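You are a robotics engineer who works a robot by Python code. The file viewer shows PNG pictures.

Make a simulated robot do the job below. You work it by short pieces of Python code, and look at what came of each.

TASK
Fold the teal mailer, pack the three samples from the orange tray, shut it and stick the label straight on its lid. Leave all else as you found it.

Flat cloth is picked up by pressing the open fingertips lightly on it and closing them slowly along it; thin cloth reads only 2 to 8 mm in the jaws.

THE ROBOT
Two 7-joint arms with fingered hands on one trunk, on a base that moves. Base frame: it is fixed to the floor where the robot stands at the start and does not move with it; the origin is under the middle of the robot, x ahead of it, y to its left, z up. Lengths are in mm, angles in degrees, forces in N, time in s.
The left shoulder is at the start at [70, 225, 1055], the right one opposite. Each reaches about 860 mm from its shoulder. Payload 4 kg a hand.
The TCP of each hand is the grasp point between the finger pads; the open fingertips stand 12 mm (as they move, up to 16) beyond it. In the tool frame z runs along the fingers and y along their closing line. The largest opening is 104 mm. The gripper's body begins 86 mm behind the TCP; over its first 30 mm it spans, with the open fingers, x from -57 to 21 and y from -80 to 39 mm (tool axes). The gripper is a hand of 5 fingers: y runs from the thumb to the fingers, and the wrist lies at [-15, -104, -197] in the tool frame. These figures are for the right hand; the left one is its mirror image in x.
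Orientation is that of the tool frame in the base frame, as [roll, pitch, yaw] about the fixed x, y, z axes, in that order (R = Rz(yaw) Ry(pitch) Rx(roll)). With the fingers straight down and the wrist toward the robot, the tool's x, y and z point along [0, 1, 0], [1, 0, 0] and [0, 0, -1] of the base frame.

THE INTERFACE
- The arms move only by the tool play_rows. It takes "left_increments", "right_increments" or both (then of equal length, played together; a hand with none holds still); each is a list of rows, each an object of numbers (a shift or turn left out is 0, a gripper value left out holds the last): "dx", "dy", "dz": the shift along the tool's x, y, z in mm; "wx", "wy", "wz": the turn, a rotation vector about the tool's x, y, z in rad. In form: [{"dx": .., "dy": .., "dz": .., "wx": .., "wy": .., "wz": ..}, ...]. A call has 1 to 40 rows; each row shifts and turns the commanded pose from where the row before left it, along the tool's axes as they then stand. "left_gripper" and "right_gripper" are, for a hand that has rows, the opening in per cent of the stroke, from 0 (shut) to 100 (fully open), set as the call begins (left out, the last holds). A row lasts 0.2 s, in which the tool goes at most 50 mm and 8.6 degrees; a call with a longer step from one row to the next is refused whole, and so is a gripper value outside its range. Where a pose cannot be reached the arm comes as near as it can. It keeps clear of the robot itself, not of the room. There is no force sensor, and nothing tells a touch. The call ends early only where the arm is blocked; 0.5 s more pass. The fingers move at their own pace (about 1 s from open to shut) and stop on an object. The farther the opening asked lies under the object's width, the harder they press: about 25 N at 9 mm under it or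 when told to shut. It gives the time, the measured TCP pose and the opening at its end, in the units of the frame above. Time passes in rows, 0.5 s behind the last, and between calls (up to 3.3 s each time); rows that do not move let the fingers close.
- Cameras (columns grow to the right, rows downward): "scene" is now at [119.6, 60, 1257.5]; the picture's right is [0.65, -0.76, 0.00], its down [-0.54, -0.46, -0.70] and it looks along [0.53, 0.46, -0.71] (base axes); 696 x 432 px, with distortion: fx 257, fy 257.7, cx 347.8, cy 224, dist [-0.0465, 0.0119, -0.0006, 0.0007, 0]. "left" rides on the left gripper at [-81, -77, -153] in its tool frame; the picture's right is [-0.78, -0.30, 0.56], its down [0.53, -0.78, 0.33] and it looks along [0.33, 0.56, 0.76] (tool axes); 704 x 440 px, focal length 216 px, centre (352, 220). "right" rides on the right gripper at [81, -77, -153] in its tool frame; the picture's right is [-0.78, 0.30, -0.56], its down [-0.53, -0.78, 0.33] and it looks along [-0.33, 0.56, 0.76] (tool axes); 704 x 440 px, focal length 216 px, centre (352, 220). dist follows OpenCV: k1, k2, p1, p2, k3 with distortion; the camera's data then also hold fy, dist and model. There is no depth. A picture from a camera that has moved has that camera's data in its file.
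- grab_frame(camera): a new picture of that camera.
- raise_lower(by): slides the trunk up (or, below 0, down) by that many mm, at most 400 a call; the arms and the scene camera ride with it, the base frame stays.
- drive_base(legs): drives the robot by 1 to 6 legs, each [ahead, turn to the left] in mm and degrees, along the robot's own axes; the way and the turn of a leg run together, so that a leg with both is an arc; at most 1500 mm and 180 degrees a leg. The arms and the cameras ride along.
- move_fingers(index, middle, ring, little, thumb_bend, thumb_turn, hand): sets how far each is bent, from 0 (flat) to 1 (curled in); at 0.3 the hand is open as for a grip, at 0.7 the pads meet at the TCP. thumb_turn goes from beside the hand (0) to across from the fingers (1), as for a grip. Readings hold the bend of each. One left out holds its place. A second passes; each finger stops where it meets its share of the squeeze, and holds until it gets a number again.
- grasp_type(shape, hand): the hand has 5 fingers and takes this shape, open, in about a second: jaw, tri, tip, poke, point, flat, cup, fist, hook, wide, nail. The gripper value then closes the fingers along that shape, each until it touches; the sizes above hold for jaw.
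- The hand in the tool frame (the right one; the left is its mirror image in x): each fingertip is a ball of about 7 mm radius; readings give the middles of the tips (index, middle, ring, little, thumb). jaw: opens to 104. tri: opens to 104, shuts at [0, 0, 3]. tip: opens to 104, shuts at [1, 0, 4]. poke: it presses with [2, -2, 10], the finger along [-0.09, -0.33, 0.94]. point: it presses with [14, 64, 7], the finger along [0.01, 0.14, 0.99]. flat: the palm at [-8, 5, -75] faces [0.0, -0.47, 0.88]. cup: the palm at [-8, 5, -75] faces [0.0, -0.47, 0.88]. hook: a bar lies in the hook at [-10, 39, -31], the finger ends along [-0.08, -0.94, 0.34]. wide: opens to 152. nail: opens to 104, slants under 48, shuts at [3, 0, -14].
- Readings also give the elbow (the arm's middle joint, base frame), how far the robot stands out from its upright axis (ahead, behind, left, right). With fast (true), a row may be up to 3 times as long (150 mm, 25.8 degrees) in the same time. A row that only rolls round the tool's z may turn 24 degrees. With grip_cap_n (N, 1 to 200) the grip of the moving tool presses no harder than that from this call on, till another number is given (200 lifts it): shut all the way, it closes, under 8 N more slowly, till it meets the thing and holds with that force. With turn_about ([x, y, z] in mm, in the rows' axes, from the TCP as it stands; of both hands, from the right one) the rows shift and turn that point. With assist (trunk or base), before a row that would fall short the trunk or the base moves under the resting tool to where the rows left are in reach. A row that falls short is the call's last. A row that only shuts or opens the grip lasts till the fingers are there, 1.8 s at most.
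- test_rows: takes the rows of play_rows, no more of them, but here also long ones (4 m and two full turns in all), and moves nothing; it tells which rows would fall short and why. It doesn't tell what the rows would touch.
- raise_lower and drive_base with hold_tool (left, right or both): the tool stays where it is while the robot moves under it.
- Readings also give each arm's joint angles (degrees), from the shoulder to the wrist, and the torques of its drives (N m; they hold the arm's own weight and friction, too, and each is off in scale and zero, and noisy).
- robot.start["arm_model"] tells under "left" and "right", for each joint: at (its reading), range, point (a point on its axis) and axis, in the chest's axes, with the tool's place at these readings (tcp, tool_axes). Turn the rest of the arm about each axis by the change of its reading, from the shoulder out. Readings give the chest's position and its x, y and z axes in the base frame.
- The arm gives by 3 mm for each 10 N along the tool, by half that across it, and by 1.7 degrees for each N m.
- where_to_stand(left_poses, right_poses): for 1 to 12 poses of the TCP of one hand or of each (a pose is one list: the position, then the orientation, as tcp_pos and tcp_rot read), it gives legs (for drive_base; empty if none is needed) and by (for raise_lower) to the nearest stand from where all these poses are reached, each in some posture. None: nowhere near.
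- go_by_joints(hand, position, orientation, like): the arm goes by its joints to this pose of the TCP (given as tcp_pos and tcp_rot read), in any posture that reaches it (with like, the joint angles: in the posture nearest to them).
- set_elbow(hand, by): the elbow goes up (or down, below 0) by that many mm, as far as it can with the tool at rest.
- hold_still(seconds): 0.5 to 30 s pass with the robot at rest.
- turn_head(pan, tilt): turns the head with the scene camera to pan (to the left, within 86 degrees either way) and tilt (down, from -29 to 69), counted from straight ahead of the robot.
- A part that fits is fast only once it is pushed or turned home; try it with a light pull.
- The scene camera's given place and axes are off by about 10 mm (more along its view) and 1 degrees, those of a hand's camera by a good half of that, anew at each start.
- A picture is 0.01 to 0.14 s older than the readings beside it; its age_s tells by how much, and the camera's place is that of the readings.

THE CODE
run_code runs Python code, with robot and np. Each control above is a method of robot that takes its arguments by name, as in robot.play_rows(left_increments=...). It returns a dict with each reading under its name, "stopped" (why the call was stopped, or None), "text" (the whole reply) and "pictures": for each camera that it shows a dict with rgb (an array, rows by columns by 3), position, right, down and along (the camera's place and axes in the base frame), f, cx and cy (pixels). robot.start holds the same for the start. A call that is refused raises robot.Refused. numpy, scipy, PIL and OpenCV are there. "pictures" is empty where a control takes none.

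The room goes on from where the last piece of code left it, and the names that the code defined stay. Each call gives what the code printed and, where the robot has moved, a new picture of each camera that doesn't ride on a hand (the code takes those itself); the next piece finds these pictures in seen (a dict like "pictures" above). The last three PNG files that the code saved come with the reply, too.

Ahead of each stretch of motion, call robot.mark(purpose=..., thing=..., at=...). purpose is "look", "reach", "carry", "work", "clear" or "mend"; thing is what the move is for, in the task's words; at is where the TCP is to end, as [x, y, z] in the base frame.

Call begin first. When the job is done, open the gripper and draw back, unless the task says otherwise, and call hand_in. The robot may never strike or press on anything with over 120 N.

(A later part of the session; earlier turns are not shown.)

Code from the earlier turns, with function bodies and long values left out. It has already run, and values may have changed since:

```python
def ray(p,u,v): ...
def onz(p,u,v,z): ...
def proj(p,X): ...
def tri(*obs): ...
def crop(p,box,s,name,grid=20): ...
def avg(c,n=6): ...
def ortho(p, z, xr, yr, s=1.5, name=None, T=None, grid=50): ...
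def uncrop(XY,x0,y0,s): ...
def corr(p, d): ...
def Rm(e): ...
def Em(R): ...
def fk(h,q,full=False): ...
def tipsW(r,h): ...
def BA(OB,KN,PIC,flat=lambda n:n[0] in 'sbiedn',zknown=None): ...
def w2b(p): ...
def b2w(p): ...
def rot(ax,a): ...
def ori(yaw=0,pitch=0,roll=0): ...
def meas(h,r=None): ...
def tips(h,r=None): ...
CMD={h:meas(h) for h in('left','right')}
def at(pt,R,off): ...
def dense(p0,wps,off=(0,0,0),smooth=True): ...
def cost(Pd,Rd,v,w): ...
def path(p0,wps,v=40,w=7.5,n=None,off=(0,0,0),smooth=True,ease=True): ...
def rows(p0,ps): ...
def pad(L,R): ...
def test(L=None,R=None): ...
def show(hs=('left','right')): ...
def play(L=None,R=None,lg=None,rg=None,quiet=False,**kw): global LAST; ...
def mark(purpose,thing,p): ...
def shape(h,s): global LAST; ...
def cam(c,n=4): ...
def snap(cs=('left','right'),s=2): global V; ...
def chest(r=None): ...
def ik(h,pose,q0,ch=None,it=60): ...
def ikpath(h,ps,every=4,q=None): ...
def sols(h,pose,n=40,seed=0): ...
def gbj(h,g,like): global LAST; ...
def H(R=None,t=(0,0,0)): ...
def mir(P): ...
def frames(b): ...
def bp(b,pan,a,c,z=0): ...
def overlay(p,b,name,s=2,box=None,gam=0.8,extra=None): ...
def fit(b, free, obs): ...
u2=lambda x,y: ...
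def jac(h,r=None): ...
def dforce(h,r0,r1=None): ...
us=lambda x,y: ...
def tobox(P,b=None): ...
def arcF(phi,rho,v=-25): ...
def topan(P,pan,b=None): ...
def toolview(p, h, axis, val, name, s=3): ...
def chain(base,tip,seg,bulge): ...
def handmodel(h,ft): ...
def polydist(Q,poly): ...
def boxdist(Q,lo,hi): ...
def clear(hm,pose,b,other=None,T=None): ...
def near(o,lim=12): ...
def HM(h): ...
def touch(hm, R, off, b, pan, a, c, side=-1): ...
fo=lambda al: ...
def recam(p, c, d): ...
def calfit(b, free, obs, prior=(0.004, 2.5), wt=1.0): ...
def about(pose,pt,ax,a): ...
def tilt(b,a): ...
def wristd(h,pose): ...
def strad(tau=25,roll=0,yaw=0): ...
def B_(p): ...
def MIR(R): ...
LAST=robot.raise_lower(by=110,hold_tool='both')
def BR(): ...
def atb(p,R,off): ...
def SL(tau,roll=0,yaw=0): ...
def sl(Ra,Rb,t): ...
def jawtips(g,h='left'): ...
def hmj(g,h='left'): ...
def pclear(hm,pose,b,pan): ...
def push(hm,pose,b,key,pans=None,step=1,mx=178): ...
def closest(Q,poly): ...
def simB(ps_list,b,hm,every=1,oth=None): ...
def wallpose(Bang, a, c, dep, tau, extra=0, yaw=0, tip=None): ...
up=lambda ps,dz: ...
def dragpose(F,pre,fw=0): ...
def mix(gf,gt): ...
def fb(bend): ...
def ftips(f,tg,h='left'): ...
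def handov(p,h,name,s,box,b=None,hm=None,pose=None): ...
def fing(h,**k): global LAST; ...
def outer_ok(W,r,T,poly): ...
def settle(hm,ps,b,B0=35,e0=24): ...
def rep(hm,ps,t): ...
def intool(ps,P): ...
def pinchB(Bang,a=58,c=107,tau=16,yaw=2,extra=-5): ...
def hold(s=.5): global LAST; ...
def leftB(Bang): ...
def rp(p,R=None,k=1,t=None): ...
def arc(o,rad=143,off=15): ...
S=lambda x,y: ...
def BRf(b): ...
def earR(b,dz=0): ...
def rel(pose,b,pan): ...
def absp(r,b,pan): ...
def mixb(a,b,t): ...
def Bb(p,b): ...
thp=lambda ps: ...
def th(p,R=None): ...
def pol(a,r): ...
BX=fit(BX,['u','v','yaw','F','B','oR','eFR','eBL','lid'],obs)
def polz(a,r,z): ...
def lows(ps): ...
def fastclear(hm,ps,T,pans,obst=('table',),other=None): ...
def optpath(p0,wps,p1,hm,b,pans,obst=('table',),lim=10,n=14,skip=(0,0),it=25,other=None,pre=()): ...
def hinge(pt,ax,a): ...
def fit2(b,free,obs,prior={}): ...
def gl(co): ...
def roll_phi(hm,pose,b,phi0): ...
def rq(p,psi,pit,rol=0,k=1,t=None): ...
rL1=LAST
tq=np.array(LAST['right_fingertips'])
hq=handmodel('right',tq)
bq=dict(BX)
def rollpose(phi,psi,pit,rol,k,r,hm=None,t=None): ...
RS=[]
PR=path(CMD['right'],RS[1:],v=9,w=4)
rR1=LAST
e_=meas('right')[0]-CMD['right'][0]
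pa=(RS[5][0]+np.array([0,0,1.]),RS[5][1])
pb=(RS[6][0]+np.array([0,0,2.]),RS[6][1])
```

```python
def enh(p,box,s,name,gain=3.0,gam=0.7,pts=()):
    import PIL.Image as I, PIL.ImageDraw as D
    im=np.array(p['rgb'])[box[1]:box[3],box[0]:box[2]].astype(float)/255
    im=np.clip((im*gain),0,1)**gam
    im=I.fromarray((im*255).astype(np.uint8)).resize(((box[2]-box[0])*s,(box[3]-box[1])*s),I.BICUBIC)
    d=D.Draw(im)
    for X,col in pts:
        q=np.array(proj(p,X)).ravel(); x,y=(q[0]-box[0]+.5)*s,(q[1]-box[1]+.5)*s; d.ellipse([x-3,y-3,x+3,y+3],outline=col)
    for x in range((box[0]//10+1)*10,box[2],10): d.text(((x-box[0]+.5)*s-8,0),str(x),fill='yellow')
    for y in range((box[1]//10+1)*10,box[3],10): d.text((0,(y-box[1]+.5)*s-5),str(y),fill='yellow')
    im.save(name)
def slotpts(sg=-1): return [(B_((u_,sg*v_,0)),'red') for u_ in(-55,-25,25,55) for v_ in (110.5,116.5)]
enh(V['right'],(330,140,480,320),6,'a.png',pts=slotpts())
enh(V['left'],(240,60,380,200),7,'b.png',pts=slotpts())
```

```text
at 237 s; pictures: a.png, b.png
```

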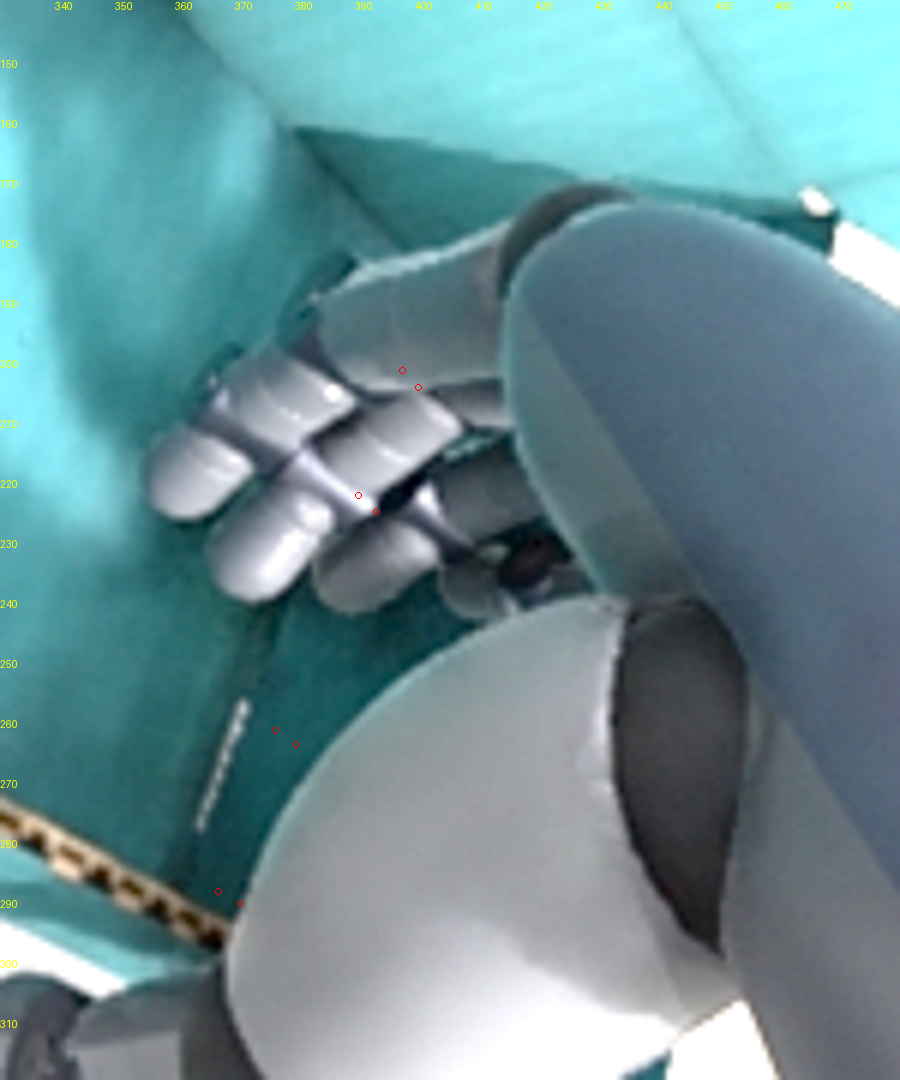

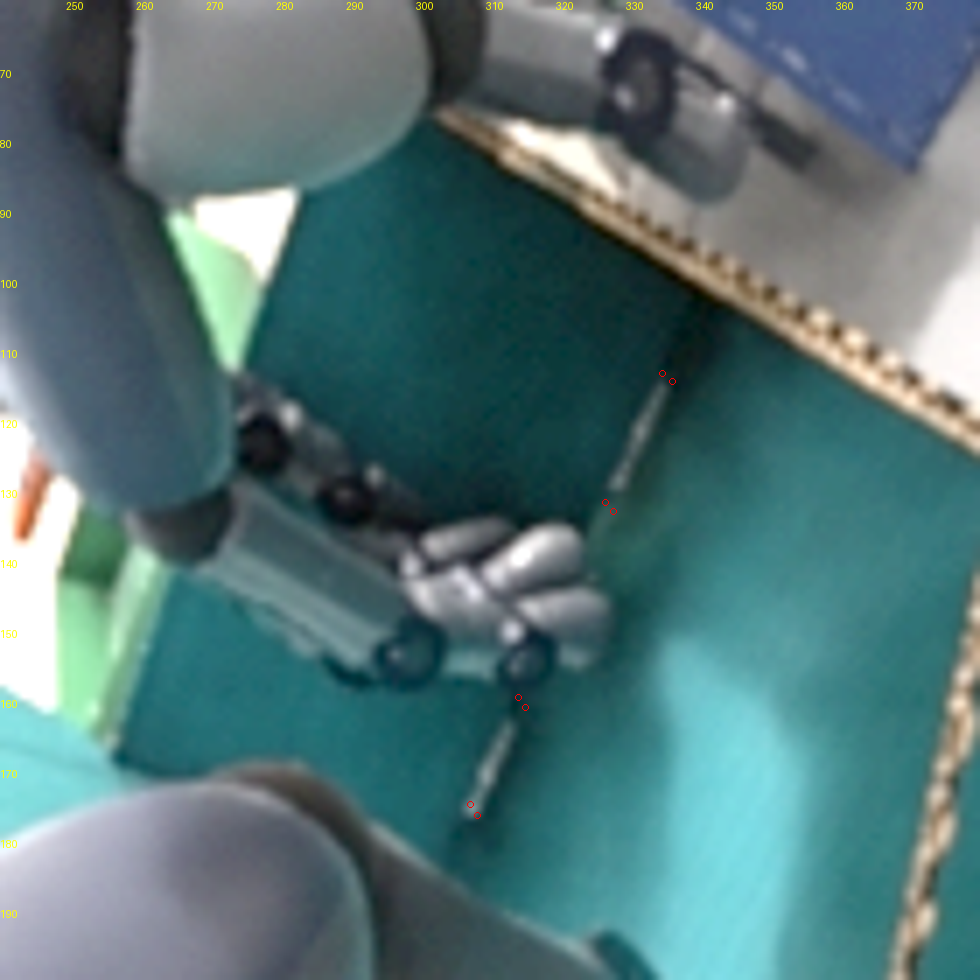

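```python
print('tab',np.round(tobox(onz(V['right'],366.5,267,-1),BX),1))
pc=(CMD['right'][0]+BR()@np.array([0,-10,-2.]),CMD['right'][1])
pc=about(pc,tips('right')[3],BR()[:,0],-5)
print(np.round(tobox((pc[1]@np.array(LAST['right_fingertips']).T).T+pc[0],BX),1))
Rp=path(CMD['right'],[pc],n=5)
Lp=[up(CMD['left'],-d) for d in (2,4,4,4,4)]
mark('work','teal mailer, right inner wall',pc[0])
play(L=Lp,R=Rp,quiet=True); show()
dforce('right',rR1);dforce('left',rL1); print(np.round(tobox(tips('right'),BX),1)); print(LAST['right_fingertips'])
snap(['scene','left','right'])
overlay(V['right'],BX,'right.png',2)
enh(V['right'],(330,140,480,320),6,'a.png',pts=slotpts())
enh(V['left'],(240,60,380,200),7,'b.png',pts=slotpts())
```

```text
tab [ -35.9 -101.4    0. ]
[[  -7.6  -71.4   10.6]
 [ -13.1  -86.3   15.4]
 [  -7.9 -101.2   23.5]
 [  -4.  -111.8   39.5]
 [ -88.8  -70.1   27.1]]
left tcp [-85.4  31.6  37.2] err [4.5 1.1 8.7] rot err [-1.1 -0.8  0.4] open 10.9 wide elbow [-347.  360.  244.]
   tips [[-90.0, 12.6, 31.1], [-74.9, 16.4, 37.6], [-60.0, 19.4, 47.0], [-48.9, 15.3, 63.2], [-87.5, 25.9, 39.2]]
   q [25.0, 42.4, -51.9, 107.4, 63.9, -51.2, -57.7] tau [2.14, 8.17, -0.84, -1.51, -0.78, -2.63, -0.02]
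right tcp [-119.2 -173.7   22.7] err [-1.1  3.8  1.1] rot err [ 0.2 -0.5  0.8] open 69.6 fingers elbow [-402. -360.  146.]
   tips [[-79.7, -164.3, 11.0], [-82.1, -180.0, 15.8], [-74.1, -193.6, 23.9], [-68.0, -201.2, 38.7], [-161.1, -179.7, 26.9]]
   q [6.6, 12.5, -42.6, 113.0, -14.7, -94.9, 28.2] tau [6.58, 2.87, 4.76, 4.38, -1.95, -0.49, 0.26]
right dF on hand [ 0.   6.4 -4.1] dtau [ 2.17  0.89  2.19 -1.16 -1.46 -1.17  0.14]
left dF on hand [ 3.7 -4.  14.8] dtau [-7.76  2.73 -4.33 -4.1  -0.96 -2.89 -0.1 ]
[[  -7.8  -66.8   12. ]
 [ -13.2  -81.8   16.8]
 [  -7.9  -96.7   24.9]
 [  -3.3 -105.3   39.7]
 [ -90.6  -66.5   27.9]]
[[5.9, 41.7, 3.6], [-9.9, 36.7, 4.2], [-26.4, 41.7, -0.2], [-38.8, 44.4, -12.6], [-0.1, -42.4, 2.7]]
at 238 s; pictures: scene, right.png, a.png, b.png
```

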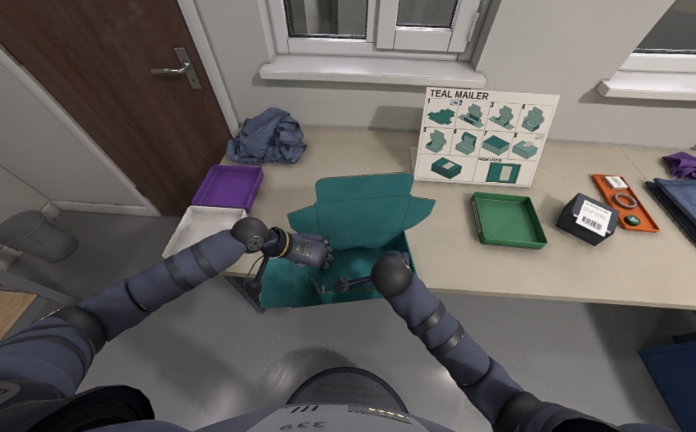

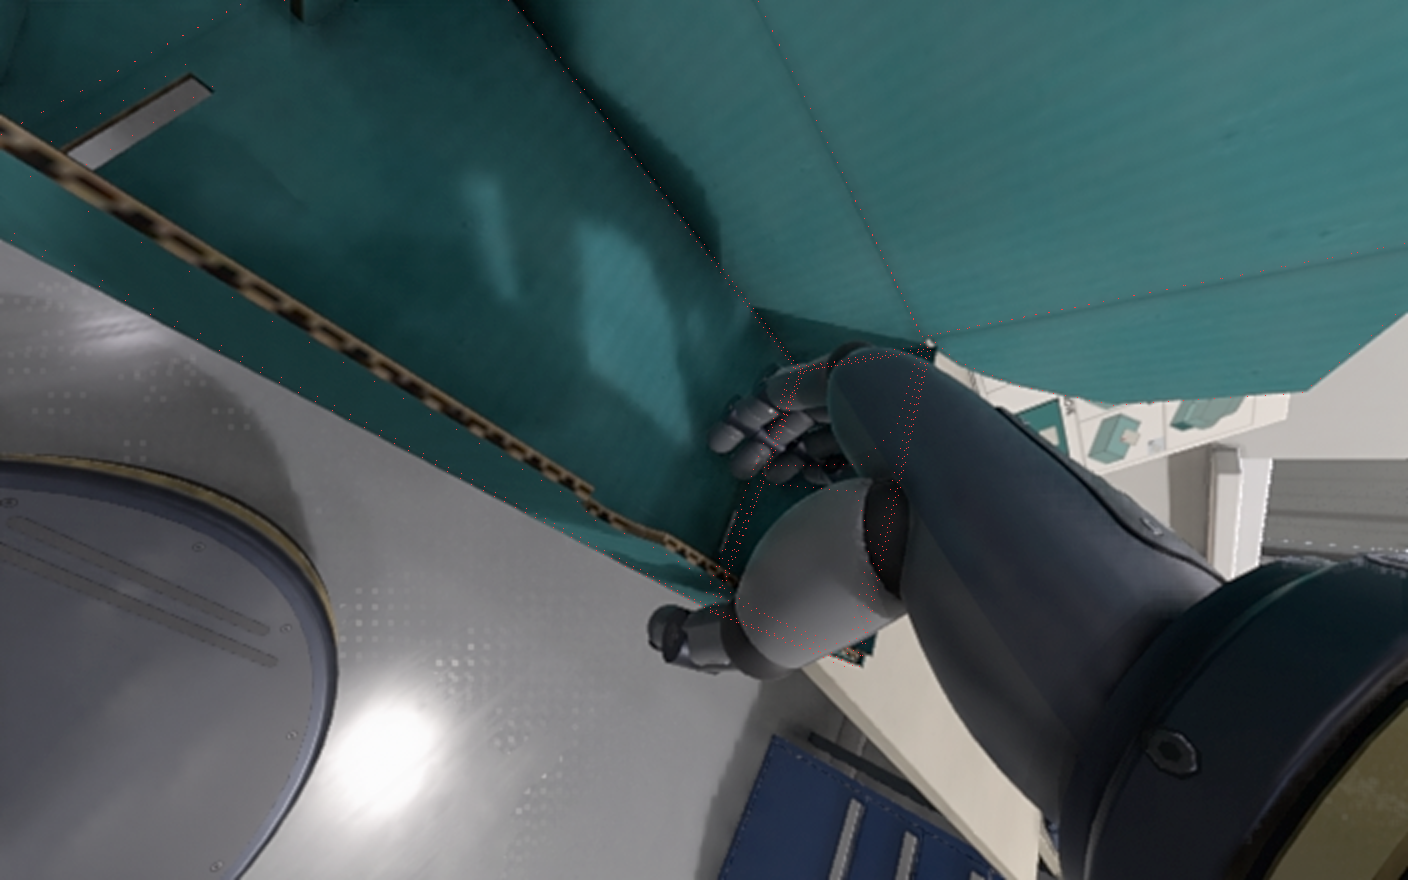

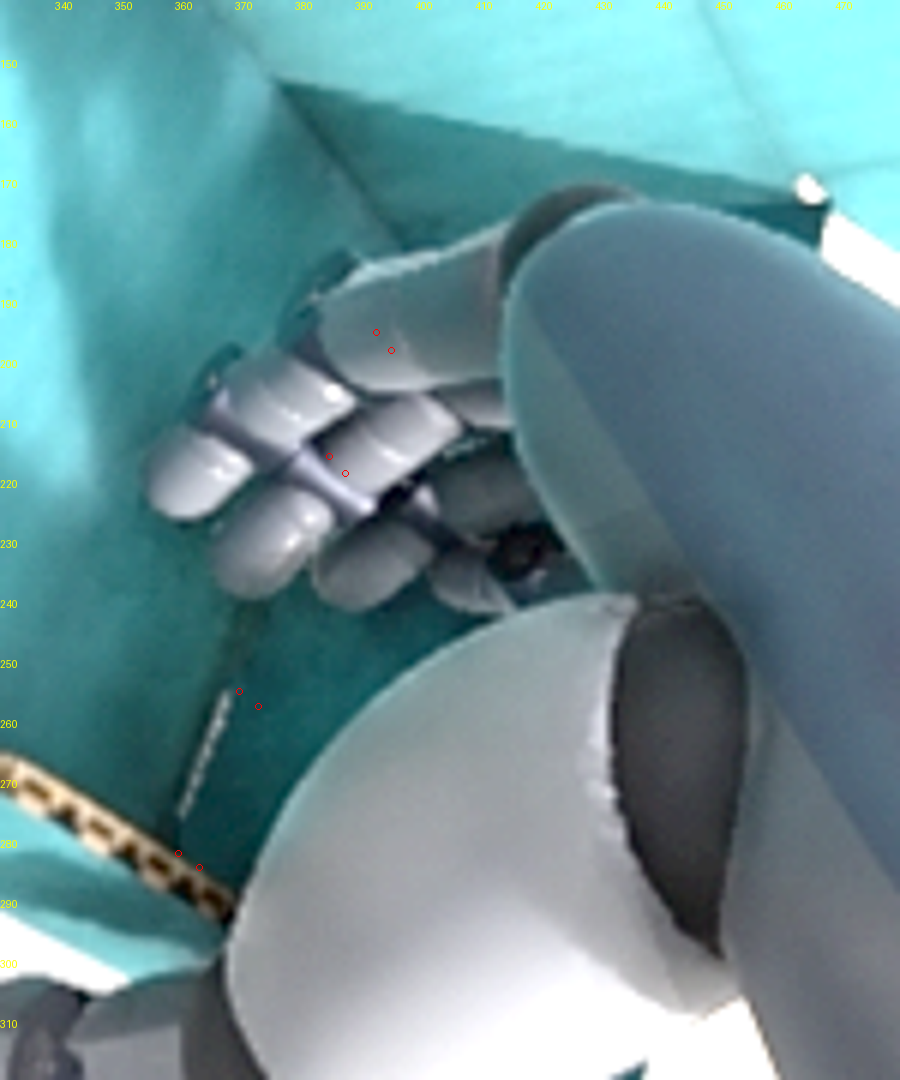

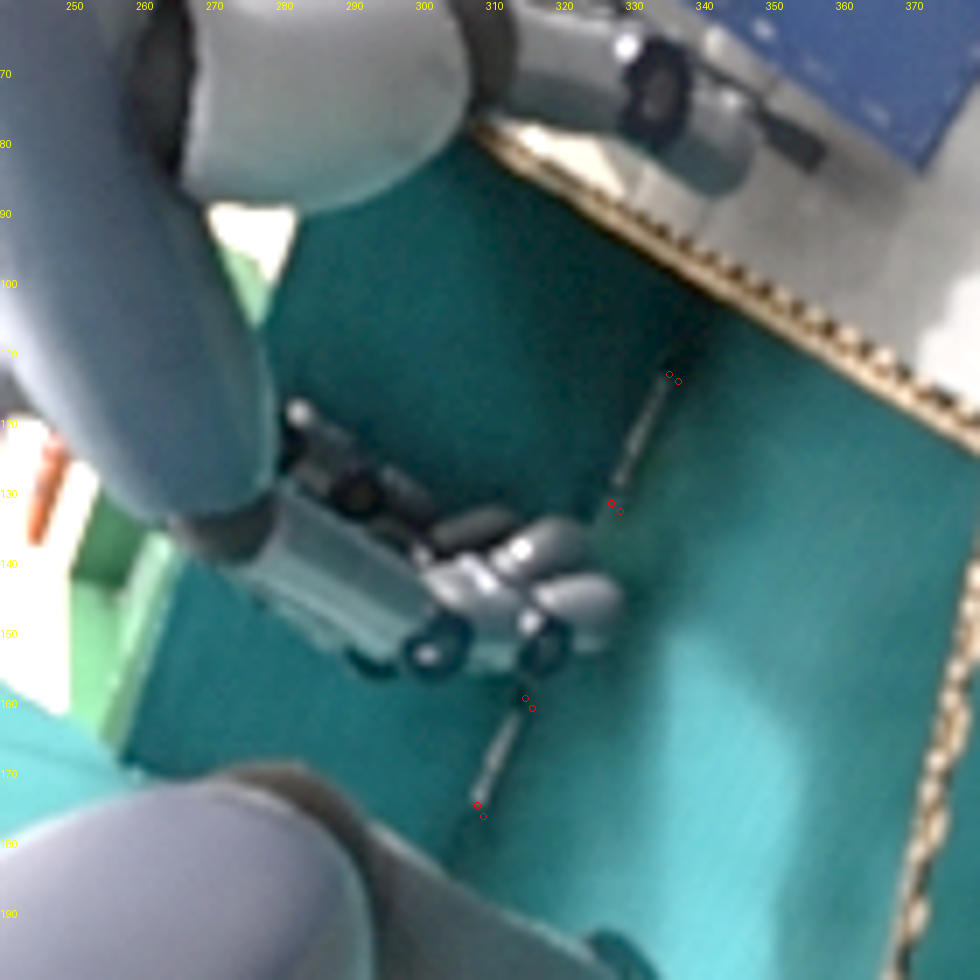

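```python
print('tab',np.round(tobox(onz(V['right'],363.3,265,-1),BX),1))
pc=(CMD['right'][0]+BR()@np.array([0,-8,0.]),CMD['right'][1])
play(R=path(CMD['right'],[pc],n=4),quiet=True); show()
dforce('right',rR1);dforce('left',rL1); print(np.round(tobox(tips('right'),BX),1)); print(LAST['right_fingertips'])
snap(['scene','left','right'])
overlay(V['right'],BX,'right.png',2)
enh(V['right'],(330,140,480,320),6,'a.png',pts=slotpts())
enh(V['left'],(240,60,380,200),7,'b.png',pts=slotpts())
```

```text
tab [ -38.2 -107.4    0. ]
left tcp [-84.2  29.4  38. ] err [ 5.7 -1.1  9.5] rot err [-1.3 -0.9  0.2] open 11.0 wide elbow [-343.  359.  244.]
   tips [[-88.8, 10.4, 32.0], [-74.1, 12.8, 38.8], [-58.8, 15.2, 47.3], [-47.8, 13.1, 64.1], [-86.3, 23.6, 40.0]]
   q [25.0, 42.4, -52.0, 107.4, 64.0, -51.2, -57.8] tau [2.76, 8.98, -0.59, -1.66, -0.96, -2.78, 0.03]
right tcp [-118.2 -180.1   23.8] err [-1.6  5.3  2.2] rot err [ 0.3 -0.4  0.8] open 72.5 fingers elbow [-400. -365.  150.]
   tips [[-78.7, -170.7, 12.0], [-81.1, -186.4, 16.8], [-72.5, -200.3, 24.5], [-66.5, -206.5, 39.6], [-162.4, -187.2, 28.4]]
   q [6.3, 13.5, -41.8, 113.5, -13.8, -94.4, 27.8] tau [6.66, 3.26, 5.01, 4.19, -2.16, -0.69, 0.27]
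right dF on hand [ 0.2  7.5 -4.3] dtau [ 2.25  1.28  2.44 -1.35 -1.67 -1.37  0.15]
left dF on hand [ 3.9 -5.8 13.6] dtau [-7.14  3.54 -4.08 -4.25 -1.14 -3.04 -0.05]
[[  -8.1  -73.3   13. ]
 [ -13.4  -88.2   17.8]
 [  -7.6 -103.6   25.5]
 [  -2.9 -110.8   40.6]
 [ -93.4  -73.6   29.4]]
[[5.9, 41.7, 3.6], [-9.9, 36.7, 4.2], [-26.7, 42.3, 0.2], [-37.8, 45.0, -12.9], [-0.9, -44.9, 3.0]]
at 239 s; pictures: scene, right.png, a.png, b.png
```

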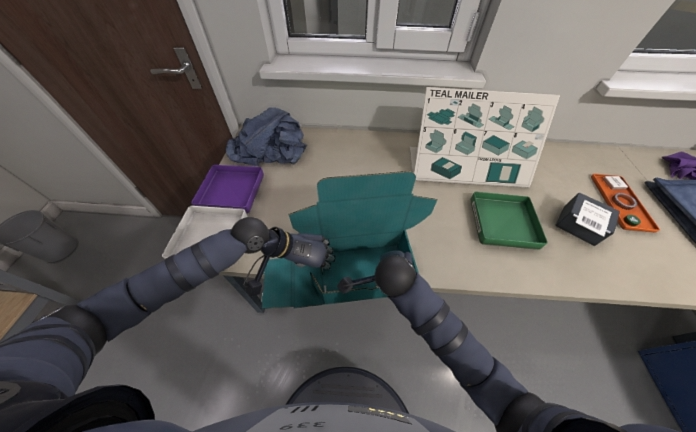

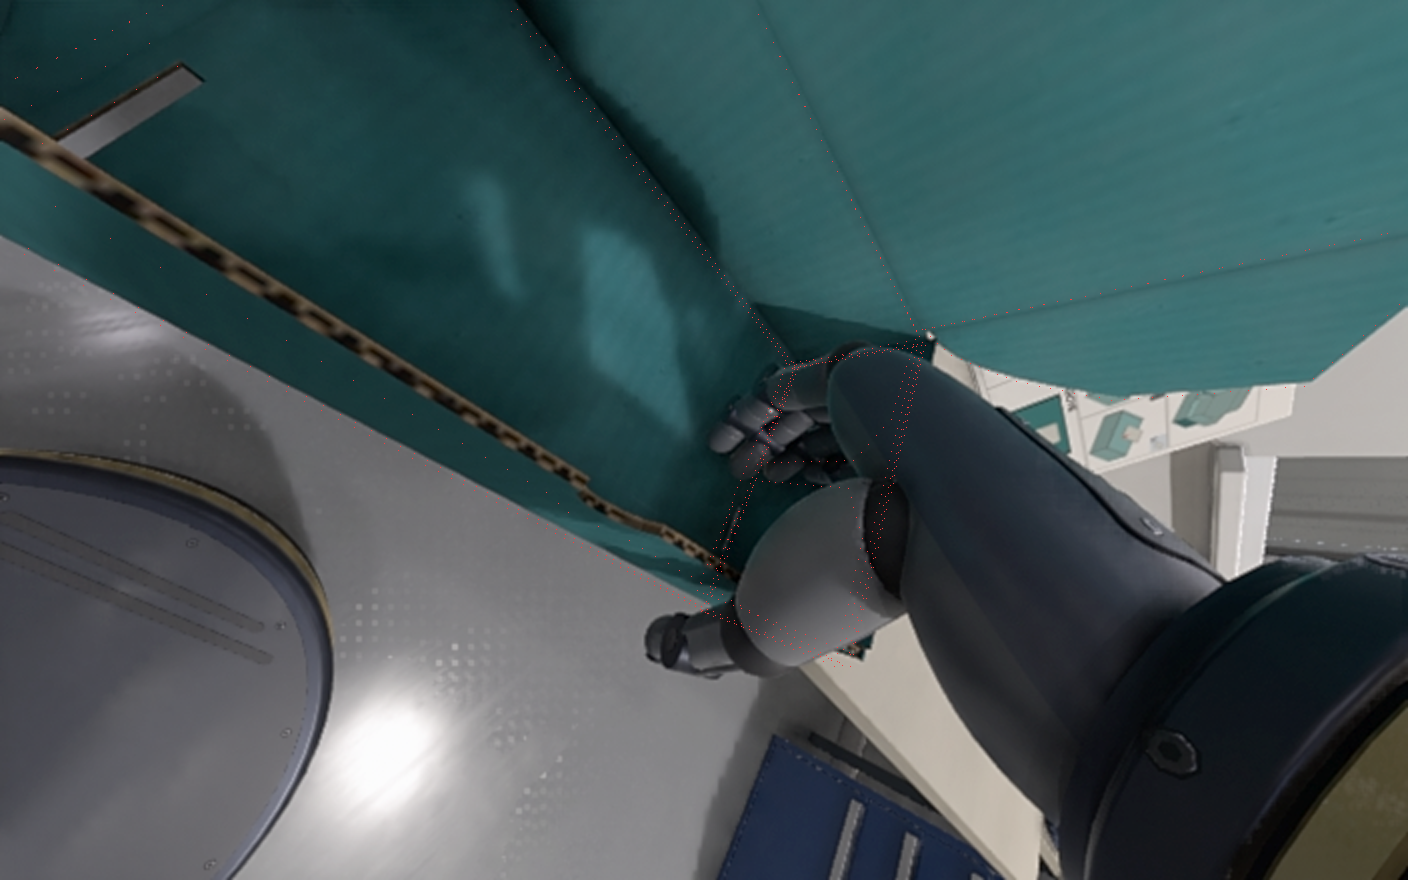

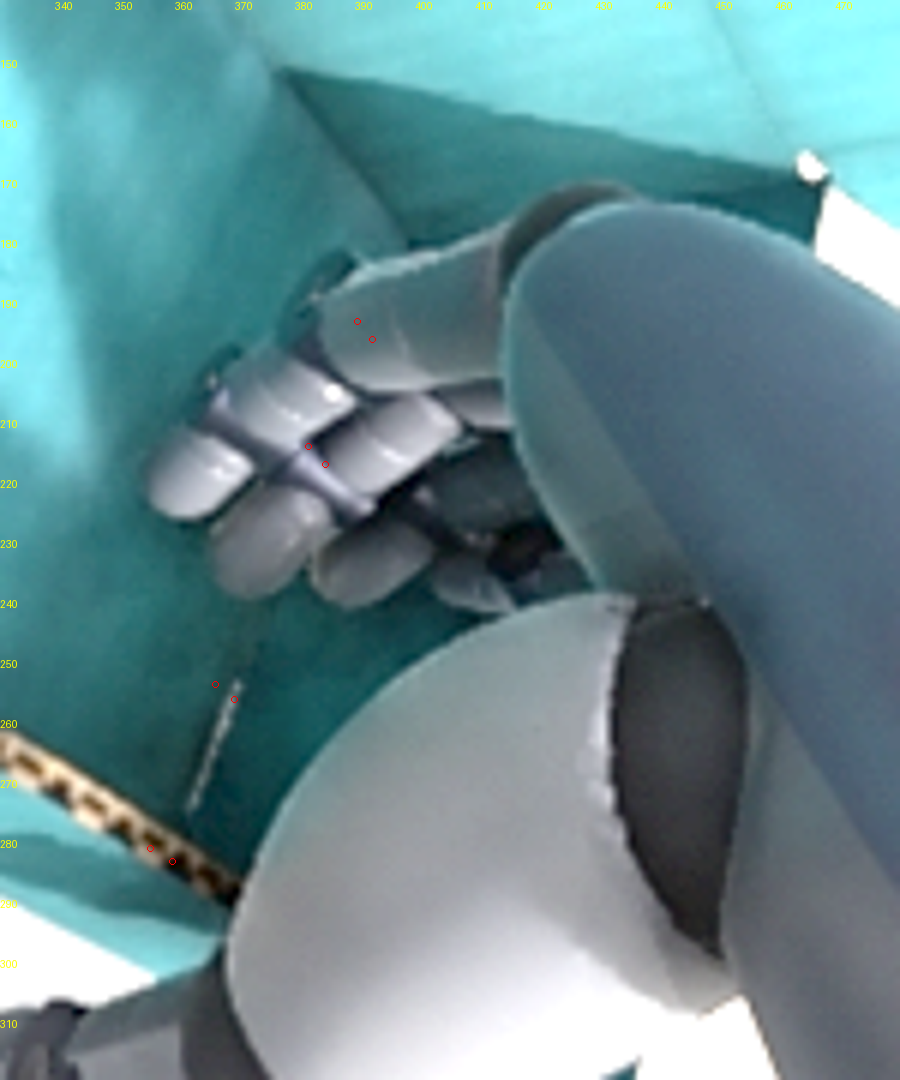

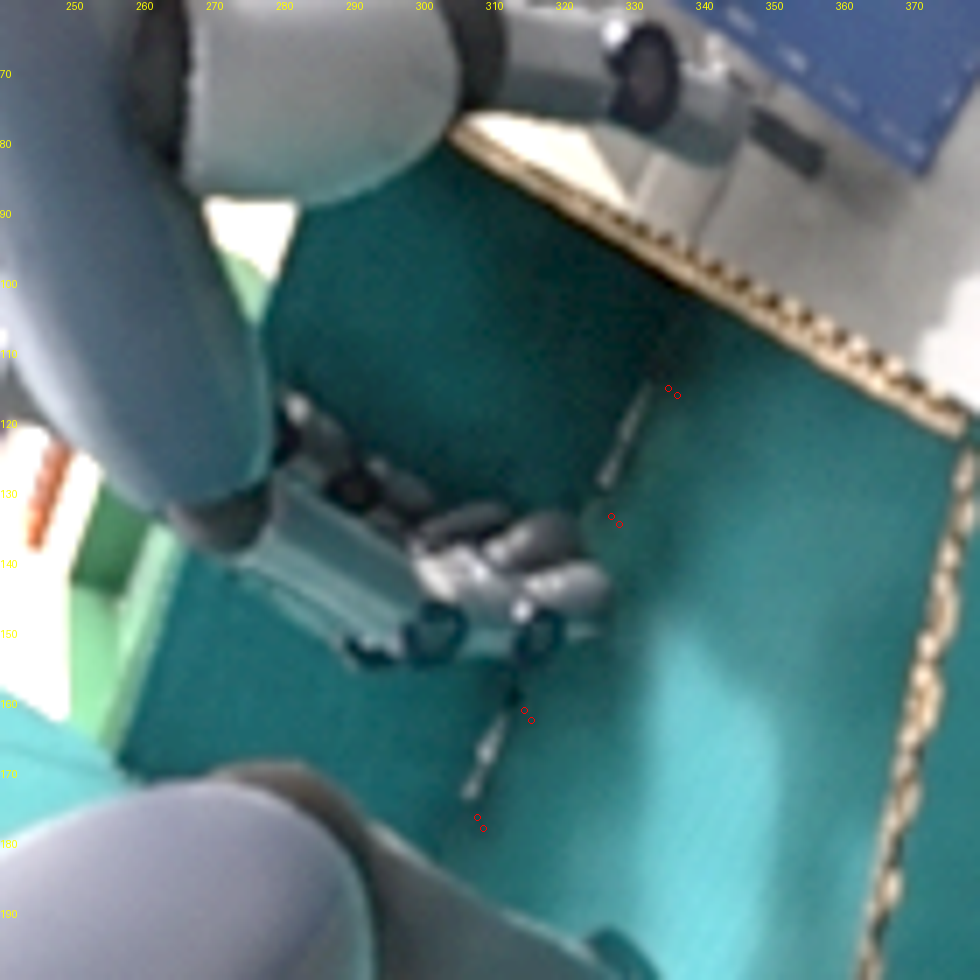

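```python
overlay(V['left'],BX,'left.png',2);overlay(V['scene'],BX,'scene.png',4,(210,80,480,320))
```

```text
at 239 s; pictures: left.png, scene.png
```

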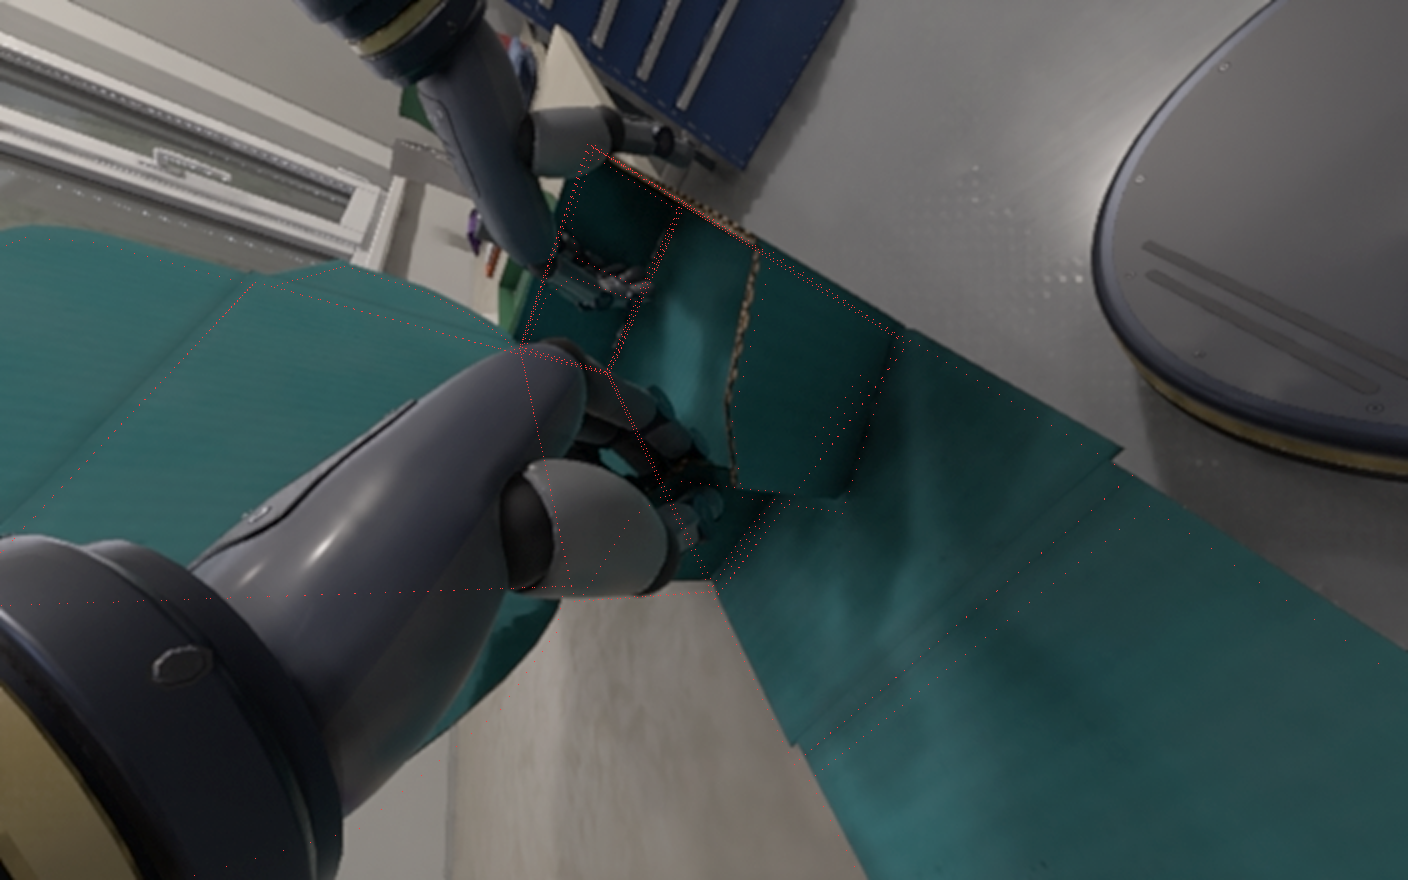

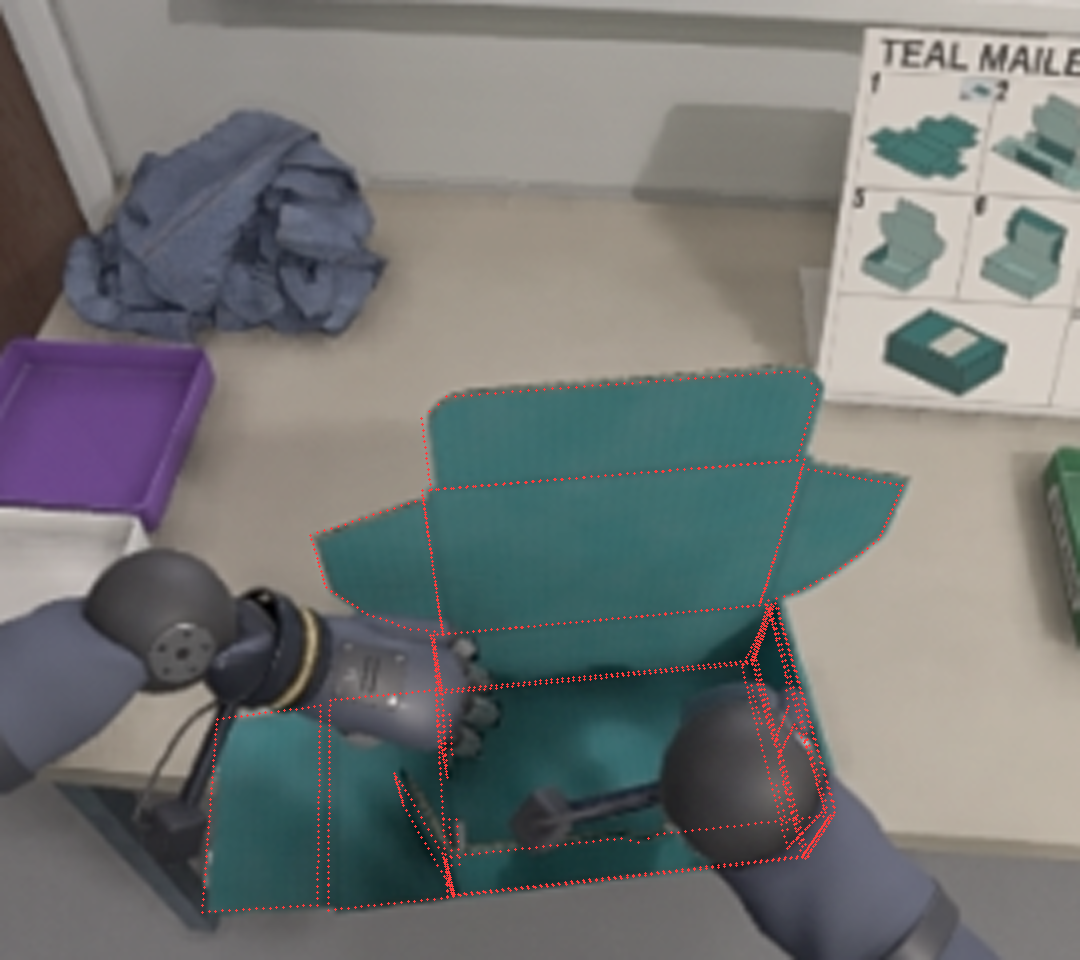

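```python
BX['u']+=2.2; BX['v']-=4.6; BX.update(sR=86,iR=89,oR=89,F=86)
print(np.round(tobox(tips('right'),BX),1), pclear(HM('right'),meas('right'),BX,'iR'))
g_=84
tg=np.array([[6,50.7,3.1],[-11,50.7,4],[-27.8,51.7,0],[-42.8,49.5,-17.8],[0,-51.7,2.3]])
hg=handmodel('right',tg)
bs=dict(BX); bs['F']=81
def swing(psi,pit,rol,u_,z_,d0=-0.5,hm=None,t=None):
    hm=hg if hm is None else hm; t=tg if t is None else t
    R=BR()@ori(psi,0,0); R=BR()@rot('x',rol)@rot('z',psi)@ori(0,pit,0)
    p=(B_((u_,-98,z_))-R@t[2],R)
    for _ in range(5):
        d=pclear(hm,p,bs,'iR')[0]; p=(p[0]-BR()[:,1]*(d-d0),R)
    return p
SW=[swing(2,-8,-15,0,29),swing(18,-4,-13,2,32),swing(40,0,-9,6,33),swing(65,0,-4,12,32),swing(90,0,0,16,30)]
PS=path(CMD['right'],SW,v=25,w=7.5)
for p in PS: print(np.round(tobox((p[1]@tg.T).T+p[0],BX)).astype(int).tolist(),near(clear(hg,p,bs),7))
test(R=PS)
tc=np.array([[6,10.5,4],[-11,10.5,4],[-27,11,0],[-42,12,-12],[0,-10.5,3]]); hc=handmodel('right',tc)
for z_ in (30,24,18,14):
    p=(B_((-11,-116.5,z_+4)),BR()@ori(90)); b_=dict(bs); b_.update(sR=88,iR=92,oR=90,F=85)
    print(z_,near(clear(hc,p,b_),15))
```

```text
[[  -9.3  -68.3   13. ]
 [ -14.7  -83.3   17.8]
 [  -8.9  -98.7   25.5]
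 [  -4.2 -105.8   40.6]
 [ -94.7  -68.6   29.4]] (np.float64(-3.7312895937811223), 'littleT', array([  -4.17459793, -240.19869092,   -6.26871041]))
[[-3, -63, 17], [-2, -79, 21], [0, -94, 29], [1, -104, 50], [-104, -67, 34]] {'F': (-2.7, 'thumb2'), 'eBR': (5.6, 'littleT'), 'sR': (5.6, 'little2'), 'iR': (-1.1, 'littleT')}
[[-5, -60, 20], [-2, -77, 23], [2, -92, 31], [4, -102, 52], [-104, -77, 37]] {'F': (0.6, 'thumb2'), 'iR': (1.5, 'littleT')}
[[-8, -63, 21], [-4, -79, 24], [2, -94, 32], [5, -104, 53], [-105, -93, 38]] {'F': (2.7, 'thumb2'), 'eBR': (4.9, 'littleT'), 'sR': (5.3, 'little2'), 'iR': (-0.3, 'littleT')}
[[-12, -64, 23], [-5, -80, 25], [2, -94, 32], [7, -104, 53], [-104, -107, 38]] {'F': (2.9, 'thumb2'), 'eBR': (4.6, 'littleT'), 'sR': (4.7, 'little2'), 'iR': (-0.5, 'littleT')}
[[-14, -66, 24], [-5, -81, 26], [4, -94, 33], [10, -104, 53], [-100, -120, 38]] {'F': (0.2, 'thumb2'), 'eFR': (1.6, 'thumb2'), 'eBR': (4.5, 'littleT'), 'sR': (3.9, 'little2'), 'iR': (-0.6, 'littleT')}
[[-16, -68, 25], [-5, -82, 27], [5, -94, 33], [13, -104, 53], [-94, -133, 38]] {'F': (-0.3, 'thumb2'), 'eFR': (0.7, 'thumb2'), 'eBR': (4.6, 'littleT'), 'oR': (6.6, 'thumb2'), 'sR': (3.1, 'little2'), 'iR': (-0.6, 'littleT')}
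[[-17, -71, 26], [-6, -83, 27], [7, -94, 33], [15, -104, 52], [-87, -145, 38]] {'eBR': (4.8, 'littleT'), 'sR': (2.5, 'little2'), 'iR': (-0.4, 'littleT')}
[[-18, -75, 27], [-5, -86, 27], [8, -95, 32], [19, -104, 51], [-78, -158, 37]] {'eBR': (4.5, 'littleT'), 'sR': (1.5, 'little2'), 'iR': (-0.8, 'littleT')}
[[-19, -79, 27], [-4, -89, 27], [10, -96, 32], [22, -104, 51], [-68, -169, 36]] {'eBR': (4.3, 'littleT'), 'sR': (0.6, 'little2'), 'iR': (-1.0, 'littleT')}
[[-19, -84, 28], [-4, -91, 28], [12, -97, 32], [25, -104, 50], [-56, -179, 35]] {'eBR': (4.8, 'little2'), 'sR': (0.6, 'little2'), 'iR': (-0.4, 'littleT')}
[[-19, -88, 28], [-3, -93, 28], [13, -97, 32], [27, -102, 50], [-44, -187, 34]] {'eBR': (5.5, 'little2'), 'sR': (1.4, 'little2'), 'iR': (0.9, 'littleT')}
[[-19, -92, 28], [-2, -95, 27], [14, -97, 31], [29, -101, 49], [-31, -194, 32]] {'eBR': (5.9, 'little2'), 'sR': (1.7, 'little2'), 'iR': (1.7, 'little2')}
[[-18, -96, 27], [-1, -97, 26], [16, -97, 30], [30, -100, 48], [-17, -199, 29]] {'eBR': (6.4, 'little2'), 'sR': (1.7, 'index1'), 'iR': (1.7, 'index1')}
[[-18, -98, 27], [-1, -98, 26], [16, -97, 30], [31, -99, 48], [-12, -200, 28]] {'eFR': (5.1, 'index1'), 'eBR': (6.7, 'little2'), 'oR': (5.9, 'index1'), 'sR': (-0.5, 'index1'), 'iR': (-0.5, 'index1')}
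14 rows: every row is in reach
right fingertips at the last pose, as now bent (base frame): [[563.0, 151.0, 811.0], [580.0, 154.0, 811.0], [592.0, 168.0, 815.0], [601.0, 175.0, 829.0], [610.0, 78.0, 812.0]]
30 {'eFR': (1.0, 'thumbT'), 'eBR': (3.0, 'ringT'), 'oR': (-2.0, 'thumbT'), 'sR': (11.2, 'little2'), 'iR': (-1.5, 'indexT')}
24 {'eFR': (1.0, 'thumbT'), 'eBR': (3.0, 'ringT'), 'oR': (-2.0, 'thumbT'), 'sR': (12.1, 'index1'), 'iR': (-1.5, 'indexT')}
18 {'base': (11.0, 'indexT'), 'eFR': (1.0, 'thumbT'), 'eBR': (3.0, 'ringT'), 'oR': (-2.0, 'thumbT'), 'sR': (11.2, 'little1'), 'iR': (-1.5, 'indexT'), 'table': (13.5, 'indexT')}
14 {'base': (7.0, 'indexT'), 'eFR': (1.0, 'thumbT'), 'eBR': (3.0, 'ringT'), 'oR': (-2.0, 'thumbT'), 'sR': (10.7, 'little1'), 'iR': (-1.5, 'indexT'), 'table': (9.5, 'indexT')}
at 239 s; pictures: scene
```

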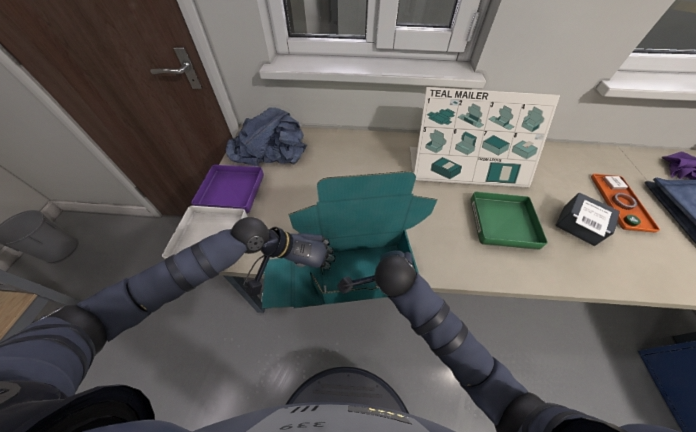

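```python
SW=[swing(2,-7,-15,-5,29),swing(18,-5,-13,-6,32),swing(40,-5,-9,-2,33),swing(65,-6,-4,7,32),swing(90,-7,0,16,30)]
PS=path(CMD['right'],SW,v=25,w=7.5)
ok=True
for i_,p in enumerate(PS):
    c_=near(clear(hg,p,bs),6); print(np.round(tobox((p[1]@tg.T).T+p[0],BX)).astype(int).tolist(),c_)
    if i_>0 and any(v_[0]<2.5 for k_,v_ in c_.items() if k_ in('F','eFR','oR')): ok=False
print(ok)
if ok:
    mark('work','teal mailer, right inner wall',PS[-1][0])
    play(R=PS,rg=g_,quiet=True); show()
    print(np.round(tobox(tips('right'),BX),1)); print(LAST['right_fingertips'])
    snap(['scene','left','right'])
    overlay(V['right'],BX,'right.png',2);overlay(V['scene'],BX,'scene.png',4,(210,80,480,320))
    enh(V['left'],(240,60,380,200),7,'b.png',pts=slotpts())
```

```text
[[-7, -64, 16], [-6, -80, 20], [-5, -95, 28], [-4, -105, 49], [-108, -67, 32]] {'F': (1.5, 'thumb2'), 'sR': (4.9, 'little2'), 'iR': (-2.0, 'littleT')}
[[-11, -60, 20], [-9, -76, 23], [-5, -91, 31], [-3, -102, 52], [-111, -76, 36]] {'iR': (1.7, 'littleT')}
[[-16, -63, 21], [-12, -79, 24], [-6, -93, 32], [-2, -104, 52], [-113, -92, 39]] {'sR': (5.6, 'little2'), 'iR': (-0.2, 'littleT')}
[[-20, -64, 23], [-13, -80, 25], [-6, -94, 32], [-1, -104, 53], [-112, -106, 42]] {'sR': (4.9, 'little2'), 'iR': (-0.5, 'littleT')}
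[[-22, -67, 25], [-14, -81, 27], [-4, -94, 33], [2, -104, 53], [-108, -119, 44]] {'eBR': (5.1, 'littleT'), 'sR': (4.5, 'little2'), 'iR': (-0.6, 'littleT')}
[[-24, -69, 26], [-14, -83, 27], [-3, -95, 33], [6, -104, 53], [-102, -132, 46]] {'F': (4.8, 'thumb2'), 'eFR': (5.9, 'thumb2'), 'eBR': (4.5, 'littleT'), 'sR': (4.3, 'little2'), 'iR': (-0.6, 'littleT')}
[[-25, -72, 26], [-14, -85, 27], [-1, -95, 33], [9, -104, 52], [-95, -145, 47]] {'eBR': (4.8, 'littleT'), 'sR': (4.0, 'little2'), 'iR': (-0.4, 'littleT')}
[[-26, -77, 27], [-13, -87, 27], [1, -96, 32], [13, -104, 51], [-85, -158, 47]] {'eBR': (4.5, 'littleT'), 'sR': (3.4, 'little2'), 'iR': (-0.7, 'littleT')}
[[-25, -81, 27], [-11, -90, 27], [4, -98, 32], [17, -104, 51], [-74, -170, 47]] {'eBR': (4.3, 'littleT'), 'sR': (2.8, 'little2'), 'iR': (-1.0, 'littleT')}
[[-24, -86, 28], [-9, -93, 28], [7, -98, 32], [21, -104, 50], [-61, -180, 46]] {'eBR': (5.0, 'littleT'), 'sR': (3.1, 'little2'), 'iR': (-0.4, 'littleT')}
[[-23, -90, 28], [-7, -95, 28], [10, -98, 32], [24, -102, 50], [-48, -188, 45]] {'sR': (4.2, 'little2'), 'iR': (0.8, 'littleT')}
[[-21, -94, 28], [-5, -97, 27], [12, -99, 31], [27, -101, 49], [-33, -195, 43]] {'sR': (5.0, 'little2'), 'iR': (1.9, 'littleT')}
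[[-19, -99, 27], [-2, -100, 27], [15, -99, 30], [30, -100, 48], [-18, -201, 41]] {'sR': (5.1, 'index1'), 'iR': (0.6, 'middleT')}
[[-18, -101, 27], [-1, -101, 26], [16, -100, 30], [31, -100, 48], [-12, -203, 40]] {'sR': (2.9, 'index1'), 'iR': (-0.5, 'middleT')}
True
left tcp [-84.2  29.4  37.8] err [ 5.7 -1.1  9.3] rot err [-1.2 -0.9  0.3] open 11.0 wide elbow [-344.  362.  246.]
   tips [[-88.8, 10.4, 31.7], [-74.0, 12.8, 38.6], [-59.6, 16.2, 47.3], [-47.8, 13.1, 63.9], [-86.3, 23.6, 39.8]]
   q [24.9, 42.4, -52.0, 107.3, 64.0, -51.1, -57.9] tau [2.7, 8.42, -0.49, -1.53, -0.84, -2.54, -0.03]
right tcp [ -65.5 -251.4   36.3] err [-0.2  0.8  1. ] rot err [ 0.3 -0.   0.1] open 88.5 jaw elbow [-297. -492.  249.]
   tips [[-81.5, -201.8, 25.8], [-64.6, -198.5, 27.7], [-47.5, -194.9, 30.9], [-33.5, -190.8, 46.5], [-55.7, -302.4, 39.0]]
   q [30.1, 37.8, -42.0, 91.9, 75.0, -80.5, -68.4] tau [12.25, 6.44, 6.06, 3.11, -0.41, 0.24, 0.11]
[[ -18.   -98.3   26.8]
 [  -0.8  -98.4   28.7]
 [  16.7  -98.1   31.9]
 [  31.2  -96.7   47.5]
 [ -11.9 -202.    40. ]]
[[6.1, 52.6, 4.4], [-11.1, 52.3, 2.5], [-28.6, 52.2, -0.6], [-43.1, 51.7, -16.3], [0.2, -51.9, 3.4]]
at 243 s; pictures: scene, right.png, scene.png, b.png
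```

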